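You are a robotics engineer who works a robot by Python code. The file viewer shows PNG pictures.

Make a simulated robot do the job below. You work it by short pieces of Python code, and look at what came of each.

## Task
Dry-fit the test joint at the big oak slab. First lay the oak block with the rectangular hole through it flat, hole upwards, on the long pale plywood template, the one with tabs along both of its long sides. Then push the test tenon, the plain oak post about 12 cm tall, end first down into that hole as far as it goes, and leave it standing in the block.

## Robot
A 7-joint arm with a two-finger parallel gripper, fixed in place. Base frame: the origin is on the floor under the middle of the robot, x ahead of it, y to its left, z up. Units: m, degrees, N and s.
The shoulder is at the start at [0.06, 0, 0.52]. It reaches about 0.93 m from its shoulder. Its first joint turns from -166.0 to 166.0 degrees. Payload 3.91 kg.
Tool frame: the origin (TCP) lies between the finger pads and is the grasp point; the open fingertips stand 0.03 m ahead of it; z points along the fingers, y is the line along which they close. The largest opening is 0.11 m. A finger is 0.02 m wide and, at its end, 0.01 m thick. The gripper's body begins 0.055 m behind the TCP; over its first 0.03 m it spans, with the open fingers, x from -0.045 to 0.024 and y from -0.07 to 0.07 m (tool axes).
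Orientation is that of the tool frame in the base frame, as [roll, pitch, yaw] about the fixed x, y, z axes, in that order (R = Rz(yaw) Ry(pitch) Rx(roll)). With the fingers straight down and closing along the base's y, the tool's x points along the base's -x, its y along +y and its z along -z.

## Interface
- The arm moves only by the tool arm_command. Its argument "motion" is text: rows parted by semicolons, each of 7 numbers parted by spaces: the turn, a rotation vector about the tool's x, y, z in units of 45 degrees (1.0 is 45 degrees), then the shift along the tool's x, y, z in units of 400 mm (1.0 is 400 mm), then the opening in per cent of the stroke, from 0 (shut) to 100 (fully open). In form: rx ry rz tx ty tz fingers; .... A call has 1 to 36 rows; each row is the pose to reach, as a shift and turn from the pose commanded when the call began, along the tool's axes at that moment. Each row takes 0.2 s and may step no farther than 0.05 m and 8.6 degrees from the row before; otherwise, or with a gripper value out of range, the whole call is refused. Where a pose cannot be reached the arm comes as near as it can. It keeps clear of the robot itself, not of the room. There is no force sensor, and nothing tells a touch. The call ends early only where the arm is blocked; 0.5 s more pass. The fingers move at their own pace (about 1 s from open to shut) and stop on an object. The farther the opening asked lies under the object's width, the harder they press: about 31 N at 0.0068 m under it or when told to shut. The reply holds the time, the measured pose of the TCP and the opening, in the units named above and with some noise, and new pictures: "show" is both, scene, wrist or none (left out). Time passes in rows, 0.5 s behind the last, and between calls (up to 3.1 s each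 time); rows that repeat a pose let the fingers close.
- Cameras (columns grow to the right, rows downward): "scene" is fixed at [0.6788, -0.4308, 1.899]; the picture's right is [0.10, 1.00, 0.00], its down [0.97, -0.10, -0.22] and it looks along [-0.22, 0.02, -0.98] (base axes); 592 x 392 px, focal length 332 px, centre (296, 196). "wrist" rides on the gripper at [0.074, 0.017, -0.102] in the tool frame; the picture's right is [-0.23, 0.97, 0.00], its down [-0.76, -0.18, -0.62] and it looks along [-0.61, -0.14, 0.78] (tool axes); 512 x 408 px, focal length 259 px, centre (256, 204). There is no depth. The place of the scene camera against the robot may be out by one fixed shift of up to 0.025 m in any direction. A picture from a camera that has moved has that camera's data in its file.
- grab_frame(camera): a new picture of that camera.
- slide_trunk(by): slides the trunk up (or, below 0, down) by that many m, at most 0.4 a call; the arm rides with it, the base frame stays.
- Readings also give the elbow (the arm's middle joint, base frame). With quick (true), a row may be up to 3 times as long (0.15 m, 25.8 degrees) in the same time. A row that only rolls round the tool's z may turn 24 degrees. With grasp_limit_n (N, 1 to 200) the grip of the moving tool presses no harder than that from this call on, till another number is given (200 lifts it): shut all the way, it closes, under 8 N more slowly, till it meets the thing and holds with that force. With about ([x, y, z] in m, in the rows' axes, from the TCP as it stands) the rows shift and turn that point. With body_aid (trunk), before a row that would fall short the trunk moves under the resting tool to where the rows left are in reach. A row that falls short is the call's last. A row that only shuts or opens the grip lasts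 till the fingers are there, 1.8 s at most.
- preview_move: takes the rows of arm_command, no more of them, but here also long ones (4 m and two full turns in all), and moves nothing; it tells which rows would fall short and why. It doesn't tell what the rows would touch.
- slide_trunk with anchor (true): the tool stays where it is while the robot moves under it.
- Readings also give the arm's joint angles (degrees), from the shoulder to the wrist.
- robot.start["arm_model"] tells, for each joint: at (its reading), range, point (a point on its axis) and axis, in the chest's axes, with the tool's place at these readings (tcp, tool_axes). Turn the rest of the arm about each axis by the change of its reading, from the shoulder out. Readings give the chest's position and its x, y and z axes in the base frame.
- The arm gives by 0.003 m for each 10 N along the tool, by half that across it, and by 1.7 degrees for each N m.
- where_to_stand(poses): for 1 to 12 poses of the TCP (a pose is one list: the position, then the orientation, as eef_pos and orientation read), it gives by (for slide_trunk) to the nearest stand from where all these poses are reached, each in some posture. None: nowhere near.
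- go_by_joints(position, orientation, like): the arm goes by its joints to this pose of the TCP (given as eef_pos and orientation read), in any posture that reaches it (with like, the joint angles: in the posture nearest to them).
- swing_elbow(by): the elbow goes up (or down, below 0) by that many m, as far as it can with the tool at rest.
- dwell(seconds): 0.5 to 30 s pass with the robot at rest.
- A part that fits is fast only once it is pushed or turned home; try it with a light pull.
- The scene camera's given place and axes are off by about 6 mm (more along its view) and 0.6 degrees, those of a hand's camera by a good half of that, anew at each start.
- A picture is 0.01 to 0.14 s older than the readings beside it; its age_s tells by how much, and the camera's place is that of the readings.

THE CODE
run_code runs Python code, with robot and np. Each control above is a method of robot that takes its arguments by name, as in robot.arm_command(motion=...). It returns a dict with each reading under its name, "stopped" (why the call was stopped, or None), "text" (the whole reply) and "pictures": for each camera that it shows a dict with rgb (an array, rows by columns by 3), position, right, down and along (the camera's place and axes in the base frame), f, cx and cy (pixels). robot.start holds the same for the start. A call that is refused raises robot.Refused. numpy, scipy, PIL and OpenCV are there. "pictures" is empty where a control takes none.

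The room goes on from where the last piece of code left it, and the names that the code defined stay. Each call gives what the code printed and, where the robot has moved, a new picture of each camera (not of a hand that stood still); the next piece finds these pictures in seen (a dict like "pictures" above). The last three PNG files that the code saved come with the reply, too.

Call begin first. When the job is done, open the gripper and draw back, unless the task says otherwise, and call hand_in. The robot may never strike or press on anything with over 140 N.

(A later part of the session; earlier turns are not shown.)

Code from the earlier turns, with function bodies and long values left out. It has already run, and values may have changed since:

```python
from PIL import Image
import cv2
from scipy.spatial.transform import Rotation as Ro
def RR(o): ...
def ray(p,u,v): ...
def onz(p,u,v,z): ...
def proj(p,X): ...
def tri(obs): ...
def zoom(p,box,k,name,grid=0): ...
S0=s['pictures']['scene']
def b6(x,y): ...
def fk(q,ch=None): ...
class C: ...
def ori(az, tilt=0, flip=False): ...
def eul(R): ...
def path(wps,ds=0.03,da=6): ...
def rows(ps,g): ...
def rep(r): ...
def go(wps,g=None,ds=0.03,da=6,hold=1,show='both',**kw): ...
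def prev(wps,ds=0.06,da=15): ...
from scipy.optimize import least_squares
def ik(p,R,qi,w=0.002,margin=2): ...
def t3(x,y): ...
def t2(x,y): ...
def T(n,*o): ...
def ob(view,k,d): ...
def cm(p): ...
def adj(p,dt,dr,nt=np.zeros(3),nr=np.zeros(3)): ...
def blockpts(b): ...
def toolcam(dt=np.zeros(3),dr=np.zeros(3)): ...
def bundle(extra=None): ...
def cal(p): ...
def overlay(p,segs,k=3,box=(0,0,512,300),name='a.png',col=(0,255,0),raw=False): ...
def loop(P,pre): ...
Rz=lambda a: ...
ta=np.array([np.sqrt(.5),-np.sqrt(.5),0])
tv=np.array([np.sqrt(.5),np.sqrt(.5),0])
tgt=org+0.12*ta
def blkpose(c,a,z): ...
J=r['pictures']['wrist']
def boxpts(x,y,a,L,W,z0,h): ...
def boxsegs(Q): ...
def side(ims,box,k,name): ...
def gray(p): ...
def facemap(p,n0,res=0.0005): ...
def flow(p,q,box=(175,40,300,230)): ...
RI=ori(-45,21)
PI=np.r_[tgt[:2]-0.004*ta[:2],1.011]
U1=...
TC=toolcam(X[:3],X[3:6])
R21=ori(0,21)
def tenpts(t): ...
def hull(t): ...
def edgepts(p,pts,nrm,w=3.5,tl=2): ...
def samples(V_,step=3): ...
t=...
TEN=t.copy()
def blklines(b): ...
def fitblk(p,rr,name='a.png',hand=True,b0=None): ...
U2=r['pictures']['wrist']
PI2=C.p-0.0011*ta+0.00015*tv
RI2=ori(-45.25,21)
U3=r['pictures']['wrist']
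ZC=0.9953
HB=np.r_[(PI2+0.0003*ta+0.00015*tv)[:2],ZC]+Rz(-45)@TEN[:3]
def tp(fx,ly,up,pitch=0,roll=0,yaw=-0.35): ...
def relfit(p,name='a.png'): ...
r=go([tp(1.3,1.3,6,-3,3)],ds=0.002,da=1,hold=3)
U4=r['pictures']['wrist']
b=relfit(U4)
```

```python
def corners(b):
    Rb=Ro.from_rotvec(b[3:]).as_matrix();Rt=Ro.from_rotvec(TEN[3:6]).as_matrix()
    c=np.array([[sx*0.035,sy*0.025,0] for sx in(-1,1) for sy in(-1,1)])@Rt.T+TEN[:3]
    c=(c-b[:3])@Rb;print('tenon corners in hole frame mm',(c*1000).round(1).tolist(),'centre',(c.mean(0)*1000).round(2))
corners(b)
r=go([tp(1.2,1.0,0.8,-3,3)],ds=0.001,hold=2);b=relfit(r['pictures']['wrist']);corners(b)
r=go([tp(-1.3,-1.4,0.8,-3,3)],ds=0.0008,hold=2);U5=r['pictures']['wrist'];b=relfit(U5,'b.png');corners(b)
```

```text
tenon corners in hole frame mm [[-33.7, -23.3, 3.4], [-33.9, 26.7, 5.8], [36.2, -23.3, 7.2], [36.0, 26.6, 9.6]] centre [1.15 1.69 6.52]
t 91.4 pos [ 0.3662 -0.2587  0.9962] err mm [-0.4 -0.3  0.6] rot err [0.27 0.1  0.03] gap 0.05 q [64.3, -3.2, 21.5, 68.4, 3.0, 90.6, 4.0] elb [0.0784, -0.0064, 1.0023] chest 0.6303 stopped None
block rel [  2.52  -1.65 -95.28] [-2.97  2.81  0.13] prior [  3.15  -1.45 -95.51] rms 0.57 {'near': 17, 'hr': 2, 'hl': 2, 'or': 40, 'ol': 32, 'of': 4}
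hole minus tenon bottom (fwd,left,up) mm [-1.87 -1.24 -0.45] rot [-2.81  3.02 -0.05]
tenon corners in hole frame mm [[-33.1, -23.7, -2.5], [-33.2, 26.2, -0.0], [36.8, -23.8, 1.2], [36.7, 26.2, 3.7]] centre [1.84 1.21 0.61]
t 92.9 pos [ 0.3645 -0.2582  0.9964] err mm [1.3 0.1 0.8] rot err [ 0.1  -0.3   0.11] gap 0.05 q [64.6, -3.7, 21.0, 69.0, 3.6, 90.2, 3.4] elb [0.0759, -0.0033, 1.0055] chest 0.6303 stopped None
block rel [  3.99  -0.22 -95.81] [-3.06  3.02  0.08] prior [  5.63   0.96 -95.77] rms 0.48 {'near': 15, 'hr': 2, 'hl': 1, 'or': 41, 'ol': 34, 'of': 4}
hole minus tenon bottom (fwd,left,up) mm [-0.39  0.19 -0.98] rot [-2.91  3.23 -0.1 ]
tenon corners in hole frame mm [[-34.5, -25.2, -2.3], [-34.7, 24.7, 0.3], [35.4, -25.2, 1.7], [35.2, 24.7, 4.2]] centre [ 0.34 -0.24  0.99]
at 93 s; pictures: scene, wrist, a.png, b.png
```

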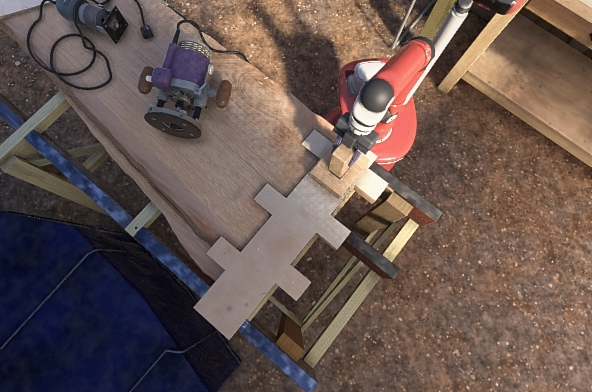

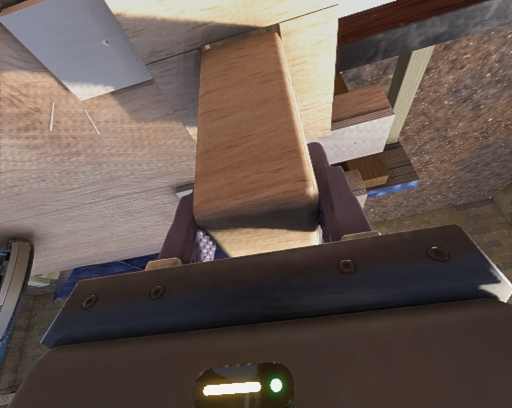

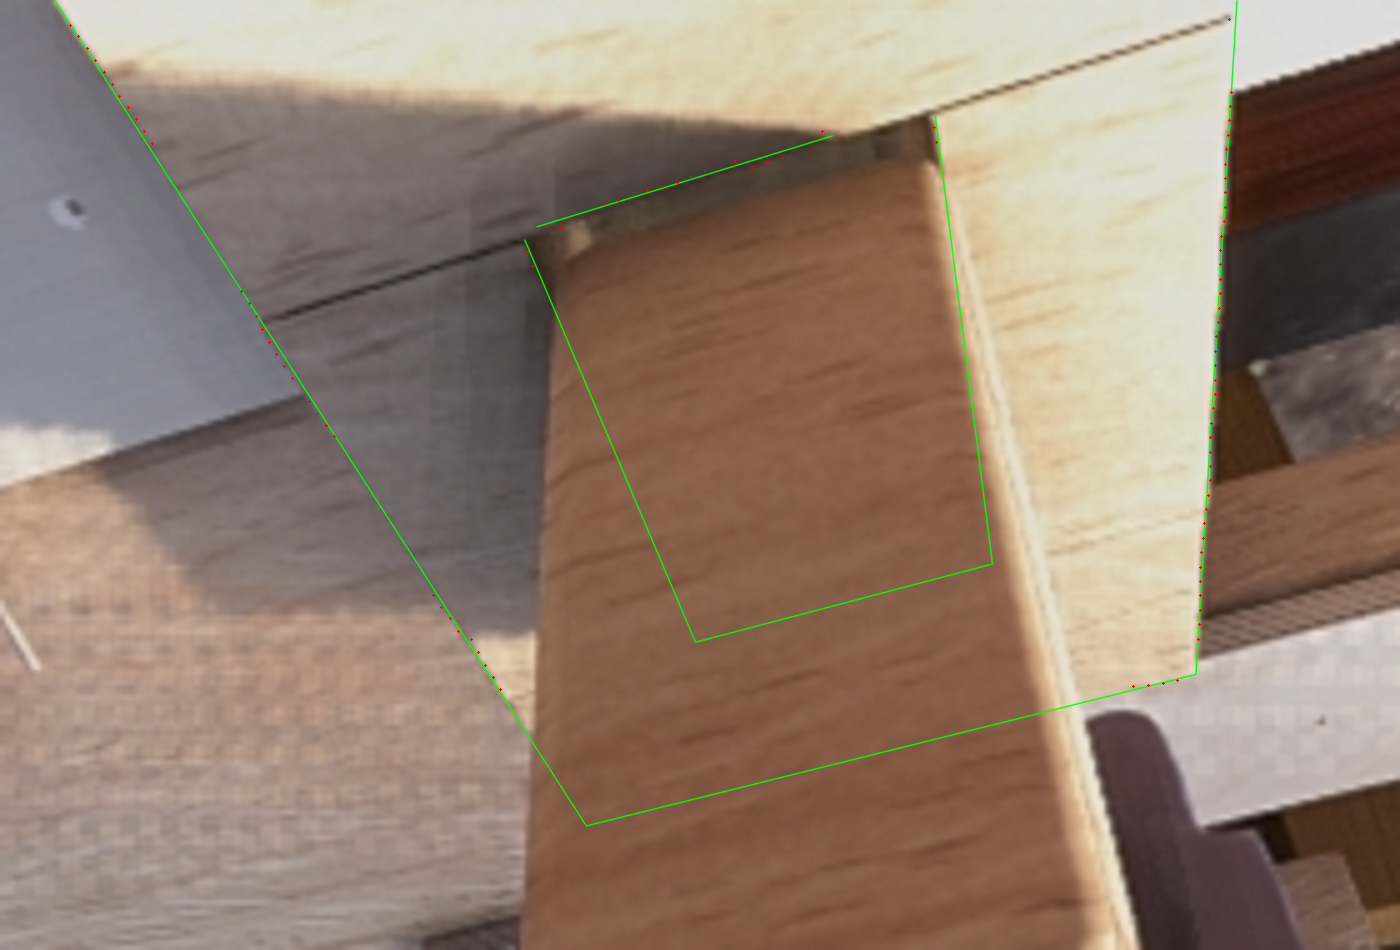

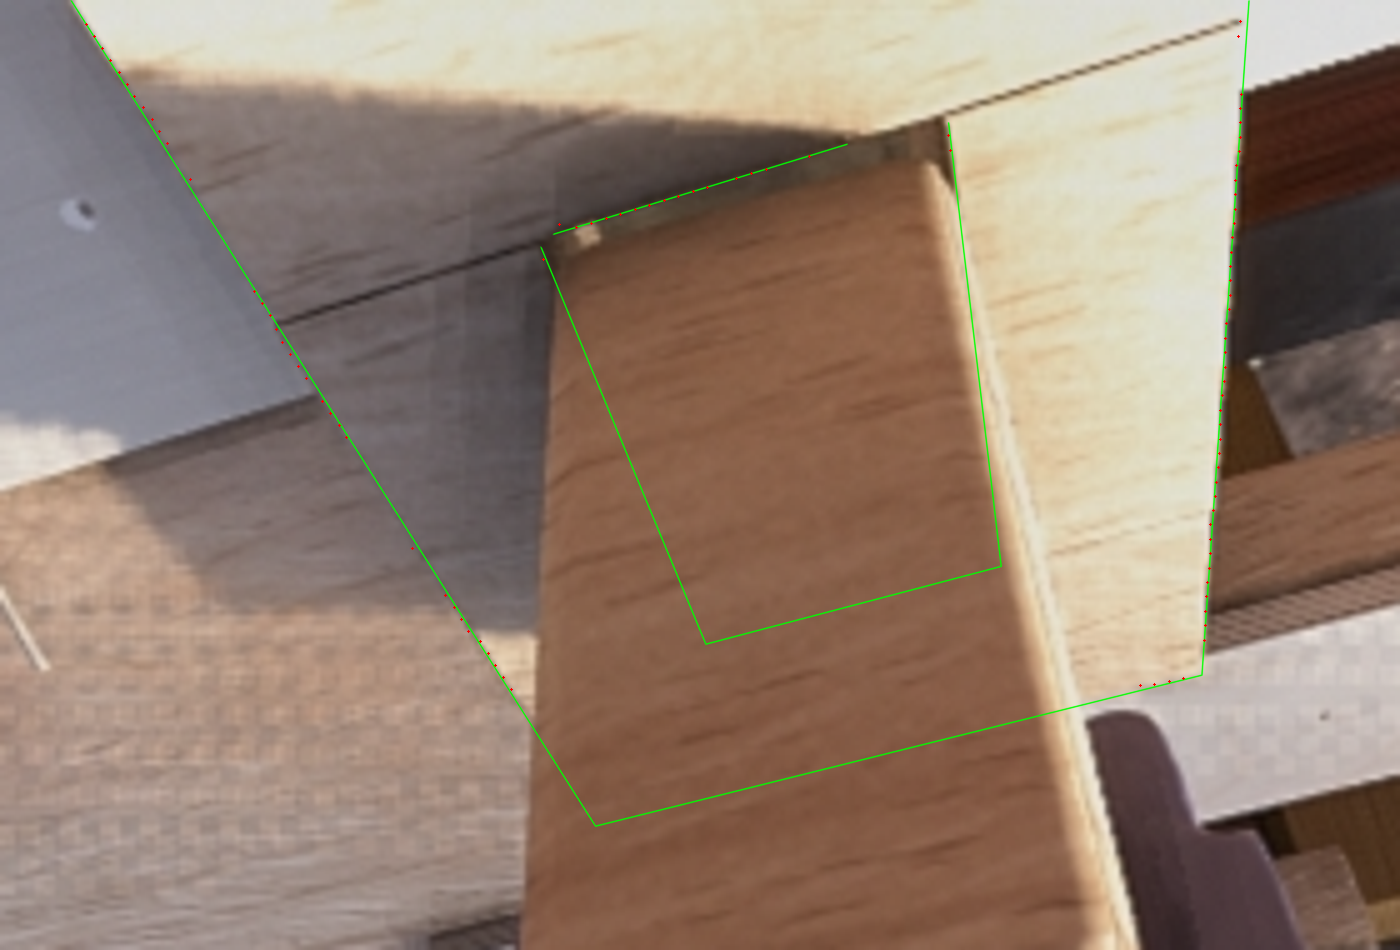

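```python
r=go([tp(-1.5,-1.4,-1.8,-2.8,2.6),tp(-1.4,-1.2,-5,-1.5,1.5)],ds=0.0008,da=0.4,hold=2);U6=r['pictures']['wrist'];b=relfit(U6,'b.png');corners(b);print(flow(U2,U6))
```

```text
t 95.4 pos [ 0.3656 -0.2592  0.9915] err mm [-1.1 -1.1  1.4] rot err [ 0.09 -0.39  0.12] gap 0.05 q [63.8, -3.0, 21.8, 68.9, 1.5, 91.1, 4.1] elb [0.0811, -0.0101, 1.0035] chest 0.6303 stopped None
block rel [  6.09  -0.28 -89.68] [-1.5   1.35 -0.12] prior [  5.91   0.93 -89.9 ] rms 0.5 {'or': 42, 'ol': 39}
hole minus tenon bottom (fwd,left,up) mm [1.71 0.12 5.15] rot [-1.35  1.56 -0.3 ]
tenon corners in hole frame mm [[-36.4, -25.2, -6.7], [-36.7, 24.8, -5.6], [33.5, -24.8, -4.8], [33.3, 25.2, -3.6]] centre [-1.59  0.01 -5.19]
[(-1, 11, 0.57), (1, 2, 0.9), (0, 7, 0.82), (0, 0, 1.0), (0, 0, 0.99), (0, 0, 0.99)]
at 95 s; pictures: scene, wrist, b.png
```

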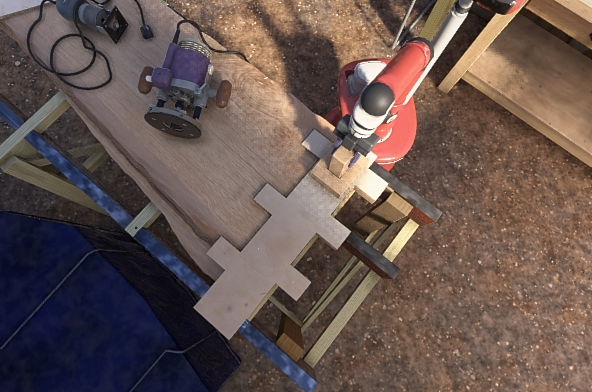

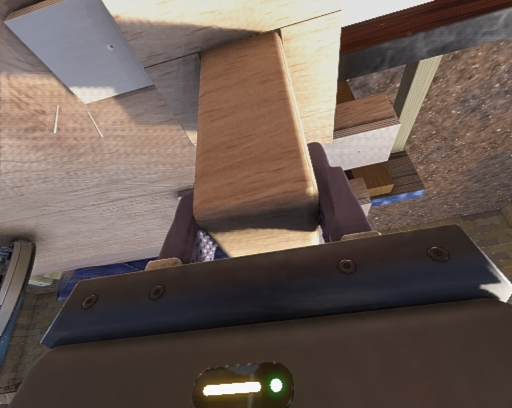

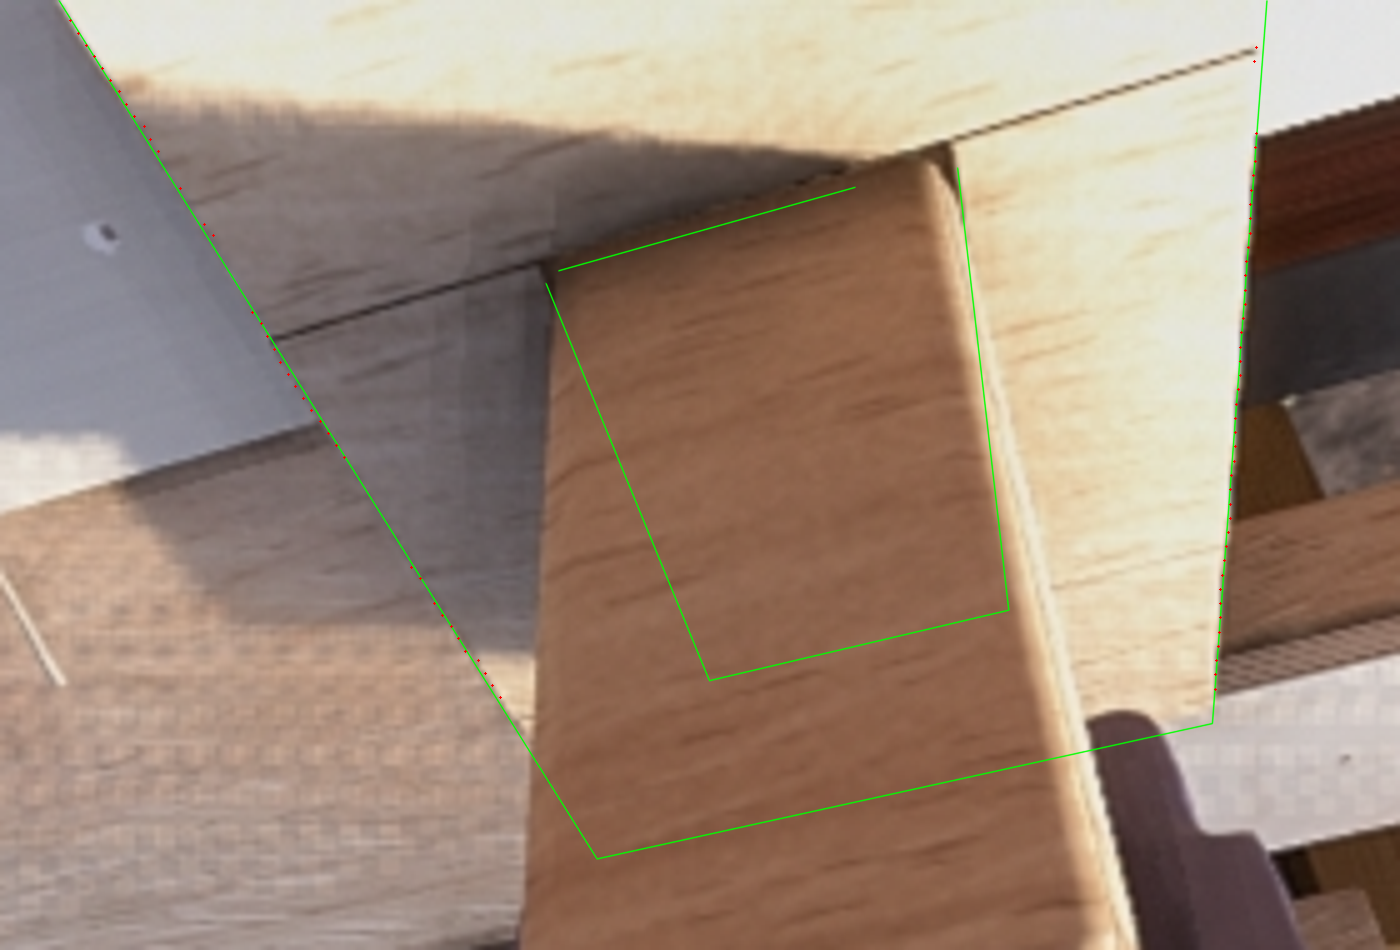

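```python
r=go([tp(-0.8,-0.6,-7,0,0),tp(-0.8,-0.5,-20,0,0)],ds=0.0015,da=0.5,hold=2);U7=r['pictures']['wrist'];print(flow(U2,U7))
zoom(U7,(90,0,370,260),4,'a.png');zoom(r['pictures']['scene'],(270,100,430,230),6,'c.png')
```

```text
t 98.7 pos [ 0.3701 -0.2585  0.9762] err mm [-1.1 -0.4  0.9] rot err [-0.07 -0.07 -0.05] gap 0.05 q [62.8, -2.5, 22.6, 70.7, -0.8, 90.6, 5.1] elb [0.0815, -0.0105, 1.0035] chest 0.6303 stopped None
[(-1, 23, 0.54), (4, 17, 0.89), (-1, 20, 0.87), (0, 0, 1.0), (0, 0, 0.95), (0, 0, 0.99)]
at 99 s; pictures: scene, wrist, a.png, c.png
```

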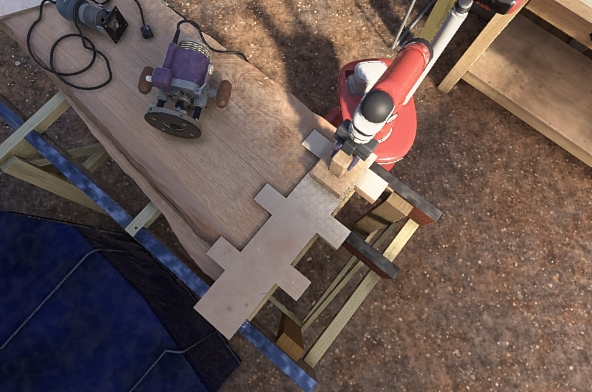

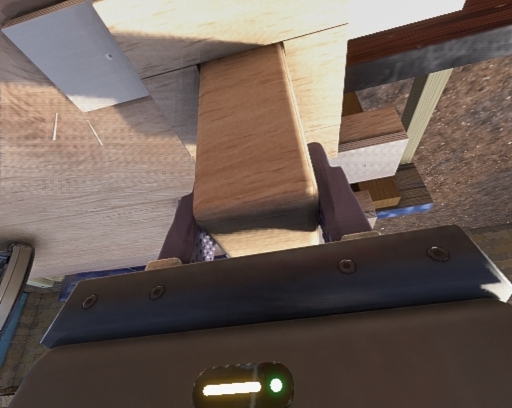

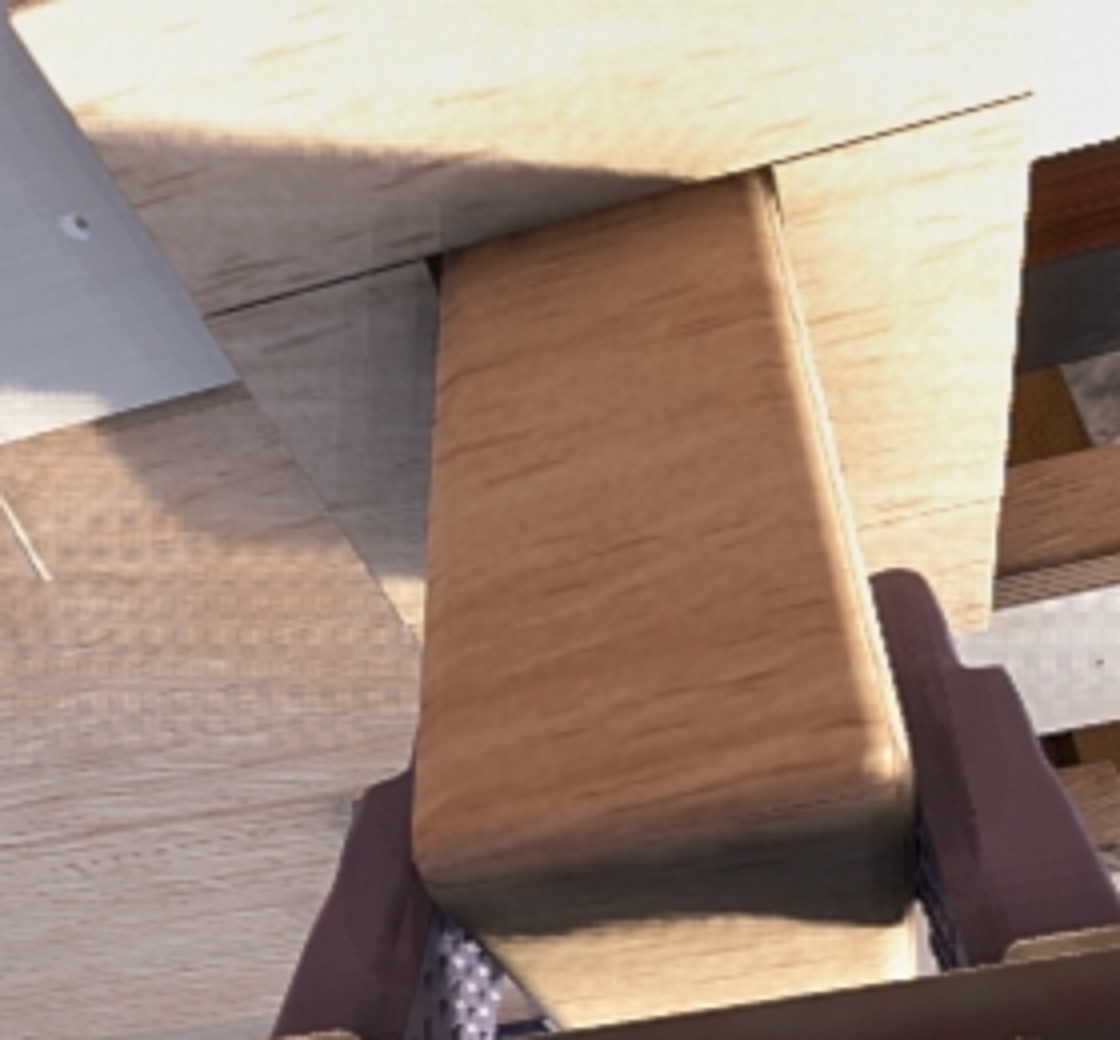

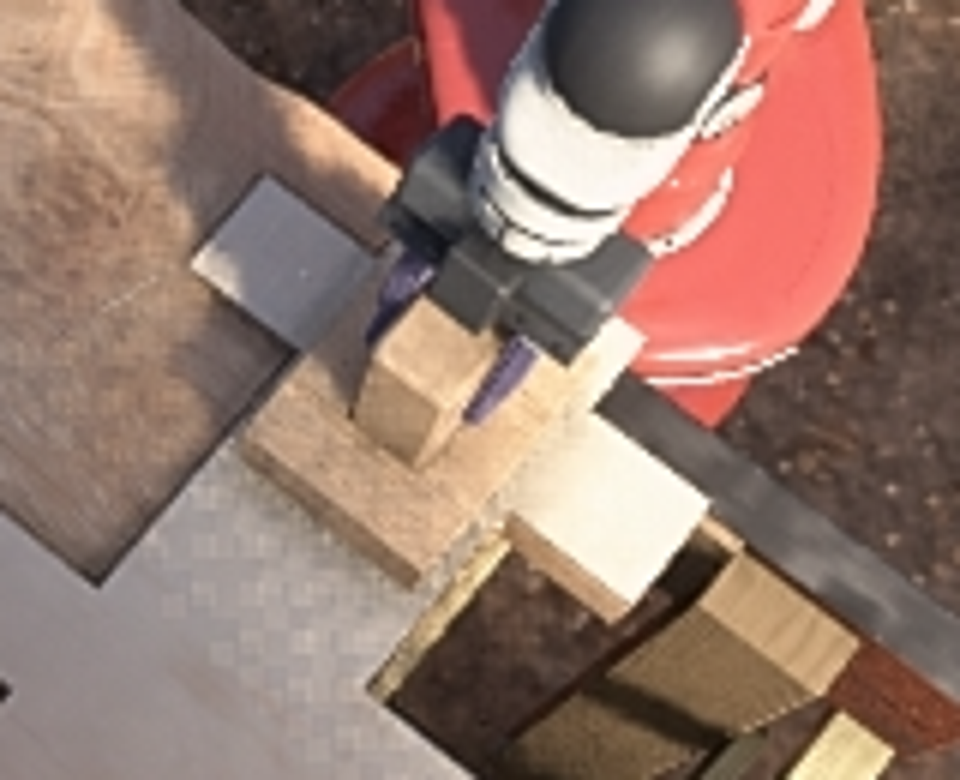

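```python
r=go([tp(-0.6,-0.4,-46)],ds=0.002,hold=2);U8=r['pictures']['wrist'];print(flow(U2,U8)[3:])
if abs(r['eef_pos'][2]-C.p[2])<0.004:
    r=go([tp(-0.6,-0.4,-52)],ds=0.001,hold=2);U9=r['pictures']['wrist'];print(flow(U2,U9)[3:])
    r=go([tp(-0.6,-0.4,-56)],ds=0.001,hold=3);U10=r['pictures']['wrist'];print(flow(U2,U10)[3:])
    side([U8,U9,U10],(120,20,370,260),2,'a.png')
```

```text
t 102.0 pos [ 0.3717 -0.2581  0.95  ] err mm [0.3 0.1 0.7] rot err [-0.08 -0.21 -0.01] gap 0.05 q [62.9, -4.8, 21.5, 77.7, 0.5, 85.6, 4.3] elb [0.0737, 0.0056, 1.004] chest 0.6303 stopped None
[(0, 0, 0.99), (0, 0, 0.92), (0, 0, 0.99)]
t 103.9 pos [ 0.371  -0.2576  0.9457] err mm [-0.4  0.6  2.4] rot err [-0.14 -0.14  0.05] gap 0.05 q [62.8, -5.0, 21.5, 78.7, 0.4, 84.8, 4.3] elb [0.0752, 0.0051, 1.0066] chest 0.6304 stopped None
[(0, 0, 0.99), (0, 0, 0.9), (0, 0, 0.99)]
t 105.6 pos [ 0.3709 -0.2575  0.9456] err mm [-0.5  0.7  6.3] rot err [-0.15 -0.28 -0.01] gap 0.05 q [62.7, -5.0, 21.4, 78.7, 0.4, 84.8, 4.3] elb [0.0752, 0.0051, 1.0066] chest 0.6304 stopped None
[(0, 0, 0.99), (0, 0, 0.9), (0, 0, 0.99)]
at 106 s; pictures: scene, wrist, a.png
```

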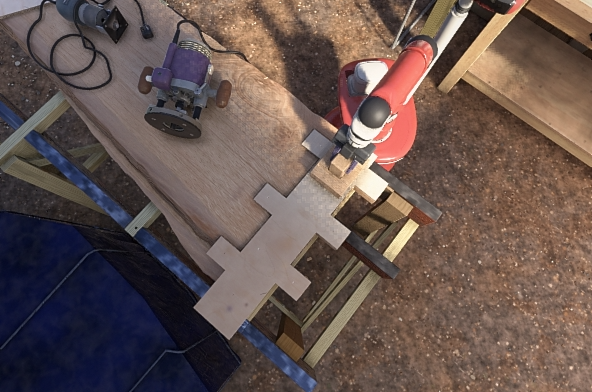

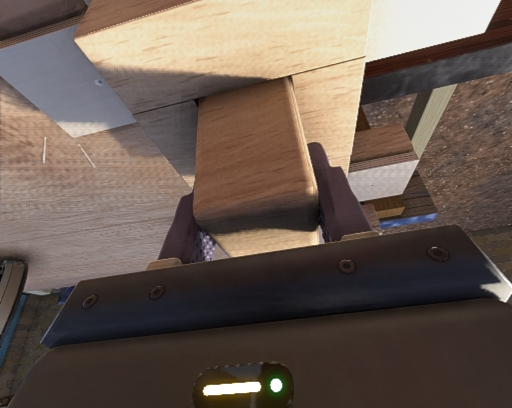

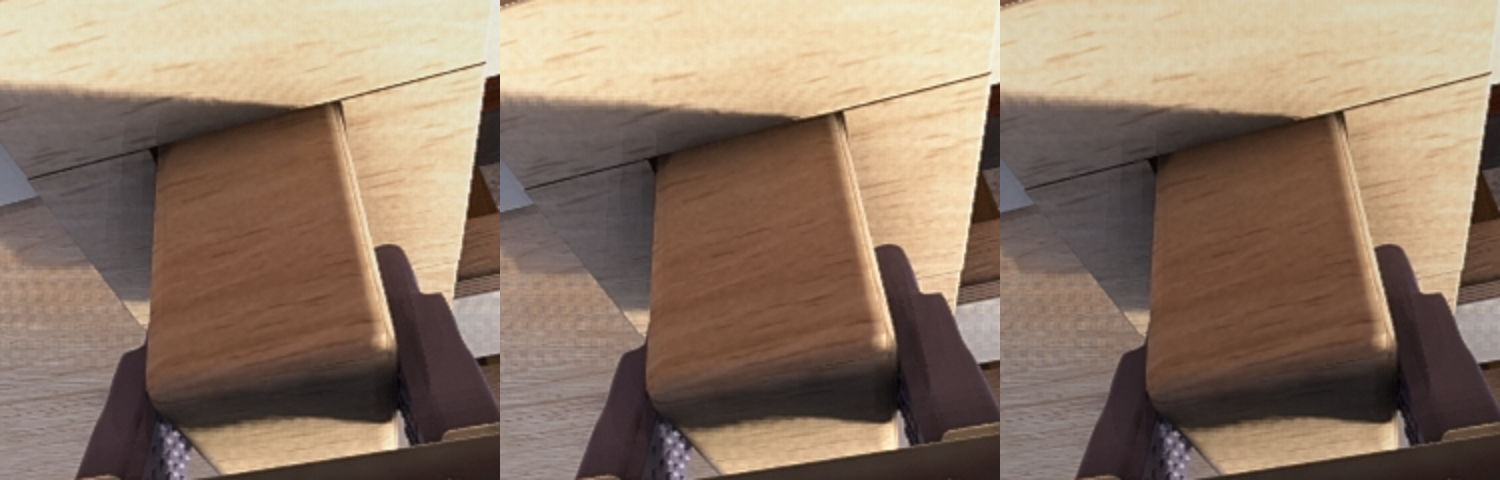

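```python
r=go([tp(-0.6,-0.4,-51)],ds=0.002,hold=1,show=None)
r=go([(C.p,C.R)],g=100,hold=3,show=None)
p1=C.p+np.array([0,0,0.06])-0.015*ta
r=go([(p1,C.R)],ds=0.012,hold=1,show=None)
r=go([(np.r_[(p1-0.06*ta)[:2],1.03],ori(-45,24))],ds=0.015,hold=3);Z1=r['pictures']['wrist']
Q3=boxpts(HB[0],HB[1],np.radians(135),0.070,0.05,0.8496,0.12)
P3=blockpts([HB[0],HB[1],0.8996,np.radians(135),.149,.12,.07,.05,.05])
overlay(Z1,loop(Q3,'t')+loop(P3,'c')+loop(P3,'b'),k=3,name='a.png');zoom(r['pictures']['scene'],(270,100,430,230),6,'c.png')
```

```text
t 106.5 pos [ 0.3709 -0.2575  0.9457] err mm [-0.5  0.7  1.4] rot err [-0.07 -0.07  0.15] gap 0.05 q [62.6, -5.0, 21.4, 78.7, 0.4, 84.9, 4.4] elb [0.0725, 0.006, 1.0057] chest 0.6302 stopped None
t 108.1 pos [ 0.3701 -0.258   0.9458] err mm [-1.3  0.2  1.5] rot err [0.55 0.01 0.09] gap 0.1098 q [62.6, -4.8, 21.3, 78.6, 0.5, 85.2, 4.3] elb [0.0731, 0.0006, 1.0056] chest 0.6303 stopped None
t 109.9 pos [ 0.3591 -0.2473  1.0053] err mm [-1.7  0.3  1. ] rot err [0.55 0.01 0.09] gap 0.1098 q [61.3, -2.1, 21.4, 64.8, -0.9, 96.5, 5.4] elb [0.084, -0.0108, 1.0066] chest 0.6303 stopped None
t 112.3 pos [ 0.3185 -0.2057  1.0304] err mm [ 0.2 -0.6  0.4] rot err [-0.01 -0.14  0.14] gap 0.1098 q [61.9, -10.9, 17.6, 68.8, 3.0, 97.4, 2.0] elb [0.0531, 0.0375, 1.0063] chest 0.6303 stopped None
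at 112 s; pictures: scene, wrist, a.png, c.png
```

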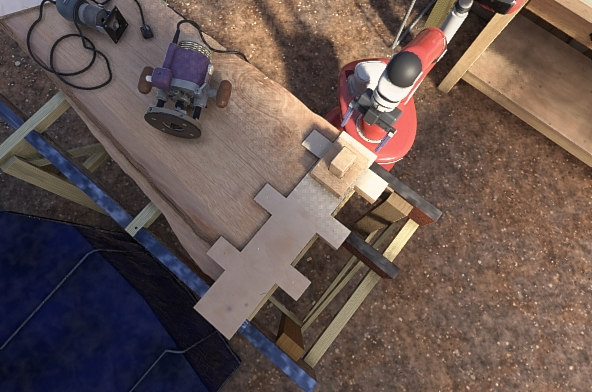

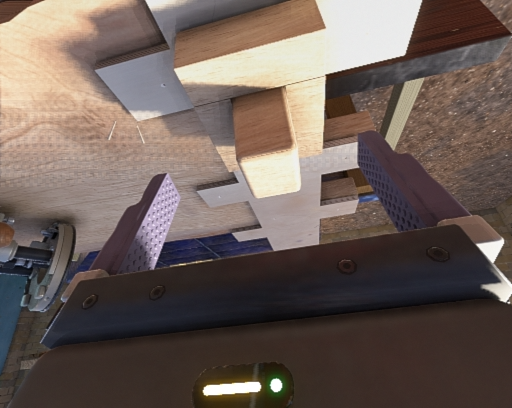

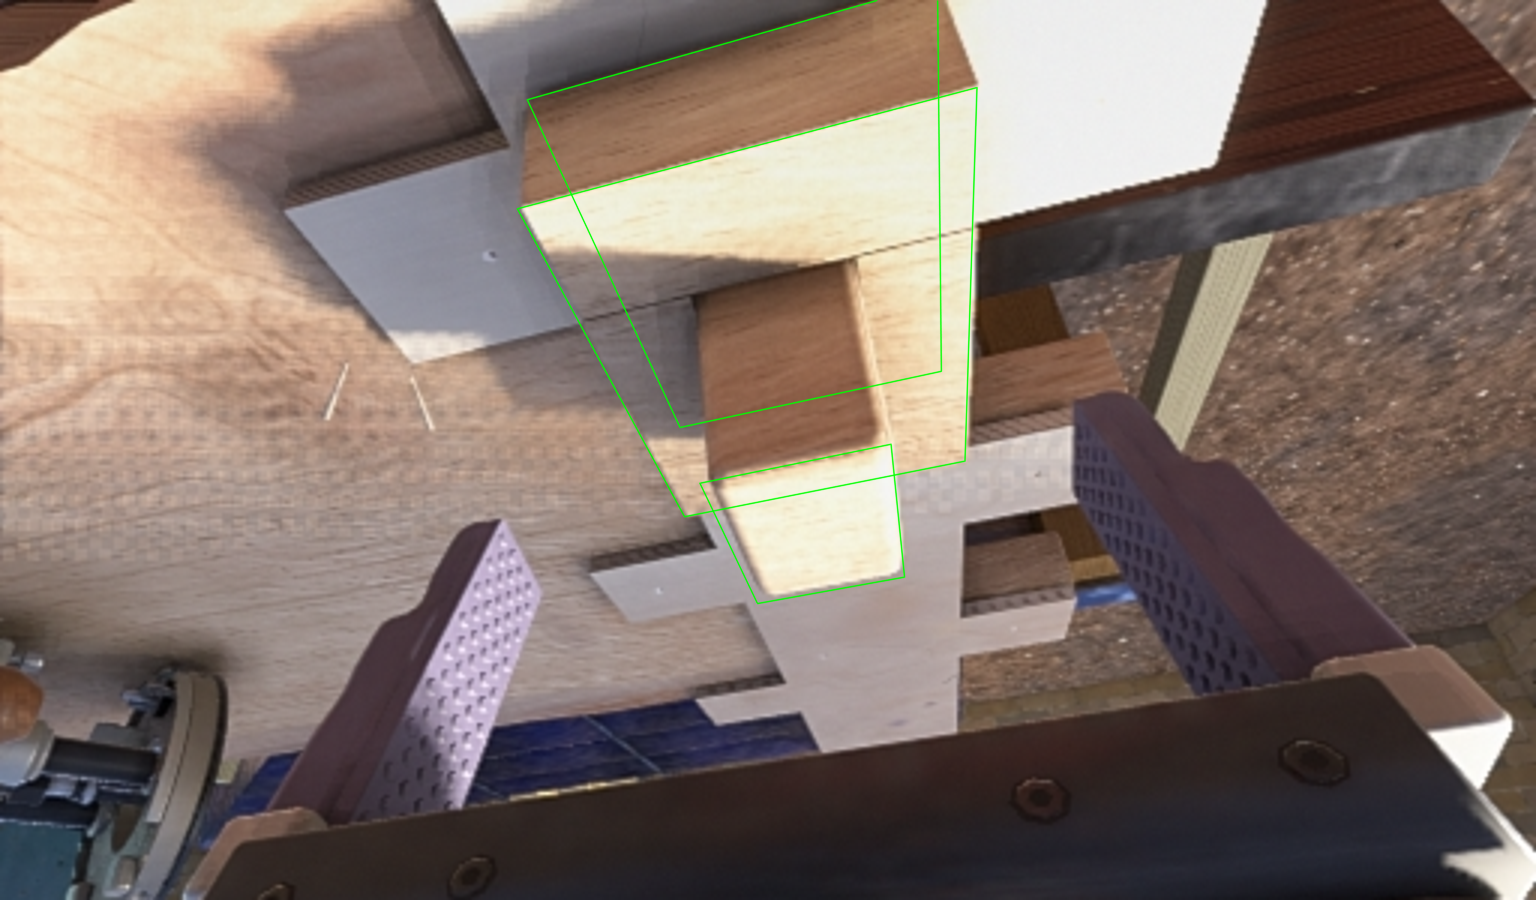

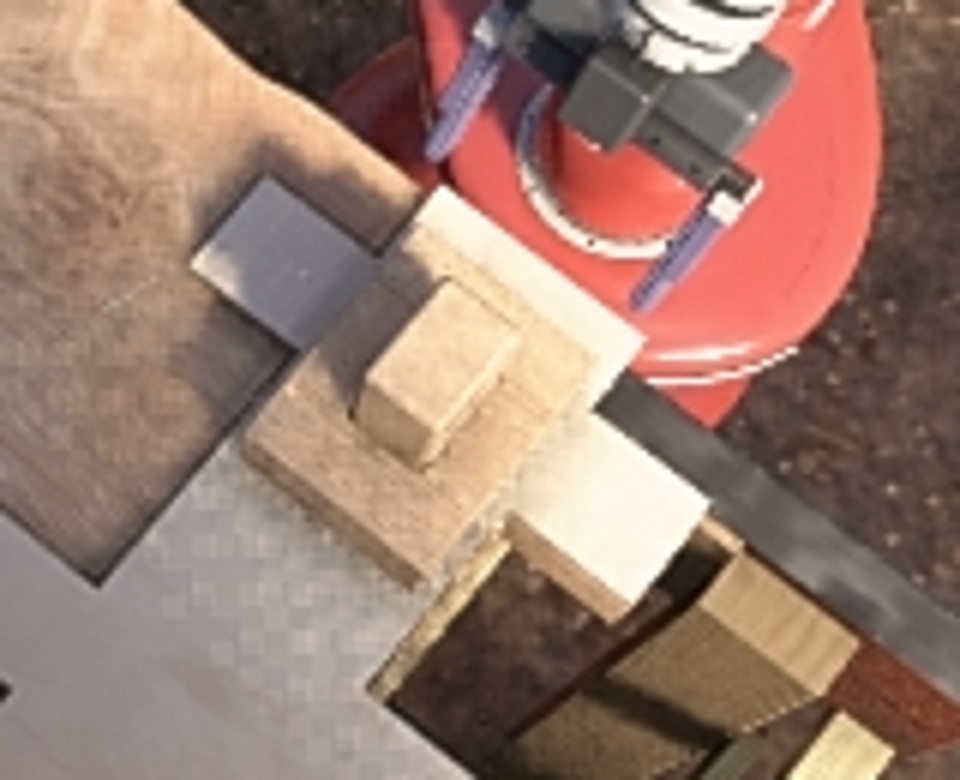

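```python
r=go([((0.35,-0.10,1.04),ori(-20,27)),((0.40,0.02,1.03),ori(0,27))],ds=0.025,da=5,hold=3)
side([S0,r['pictures']['scene']],(0,0,450,392),2,'a.png')
```

```text
t 115.3 pos [0.3981 0.0203 1.0308] err mm [-1.9  0.3  0.8] rot err [ 0.18 -0.1   0.29] gap 0.1098 q [48.9, -14.6, 34.0, 70.1, 14.7, 94.9, -9.2] elb [0.0331, 0.0631, 1.0002] chest 0.6296 stopped None
at 115 s; pictures: scene, wrist, a.png
```

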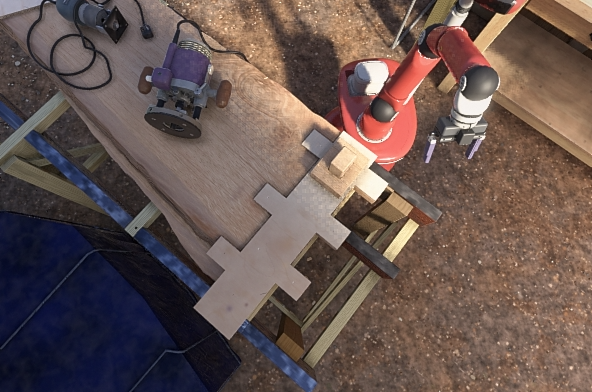

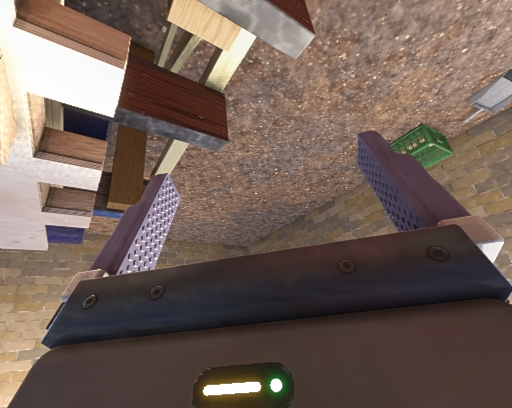

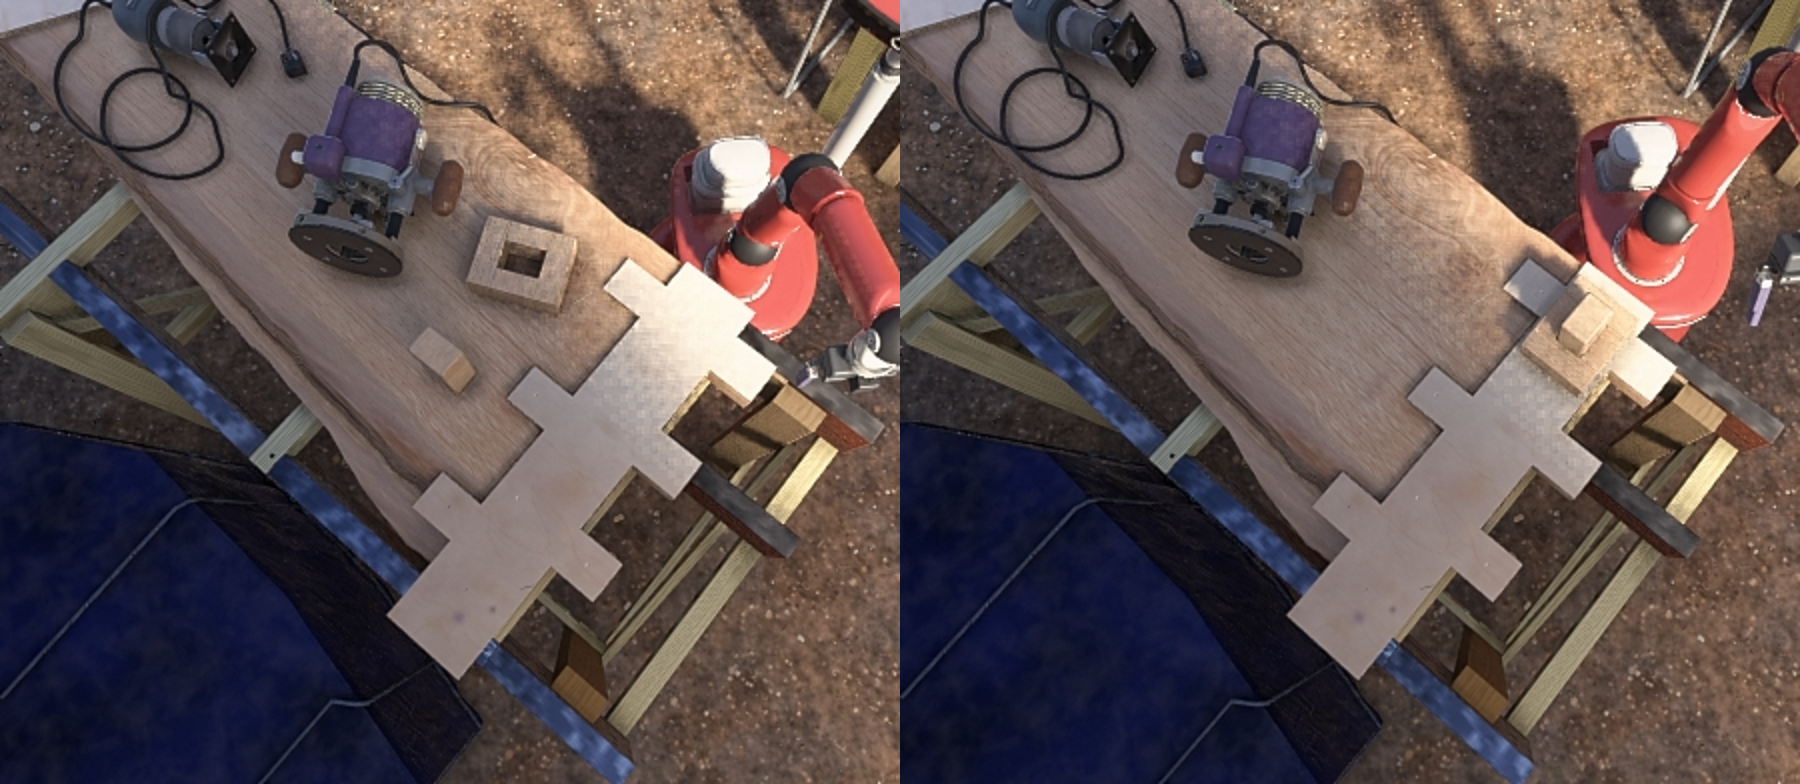

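Request:
hand_in()

```text
Handed in.
```

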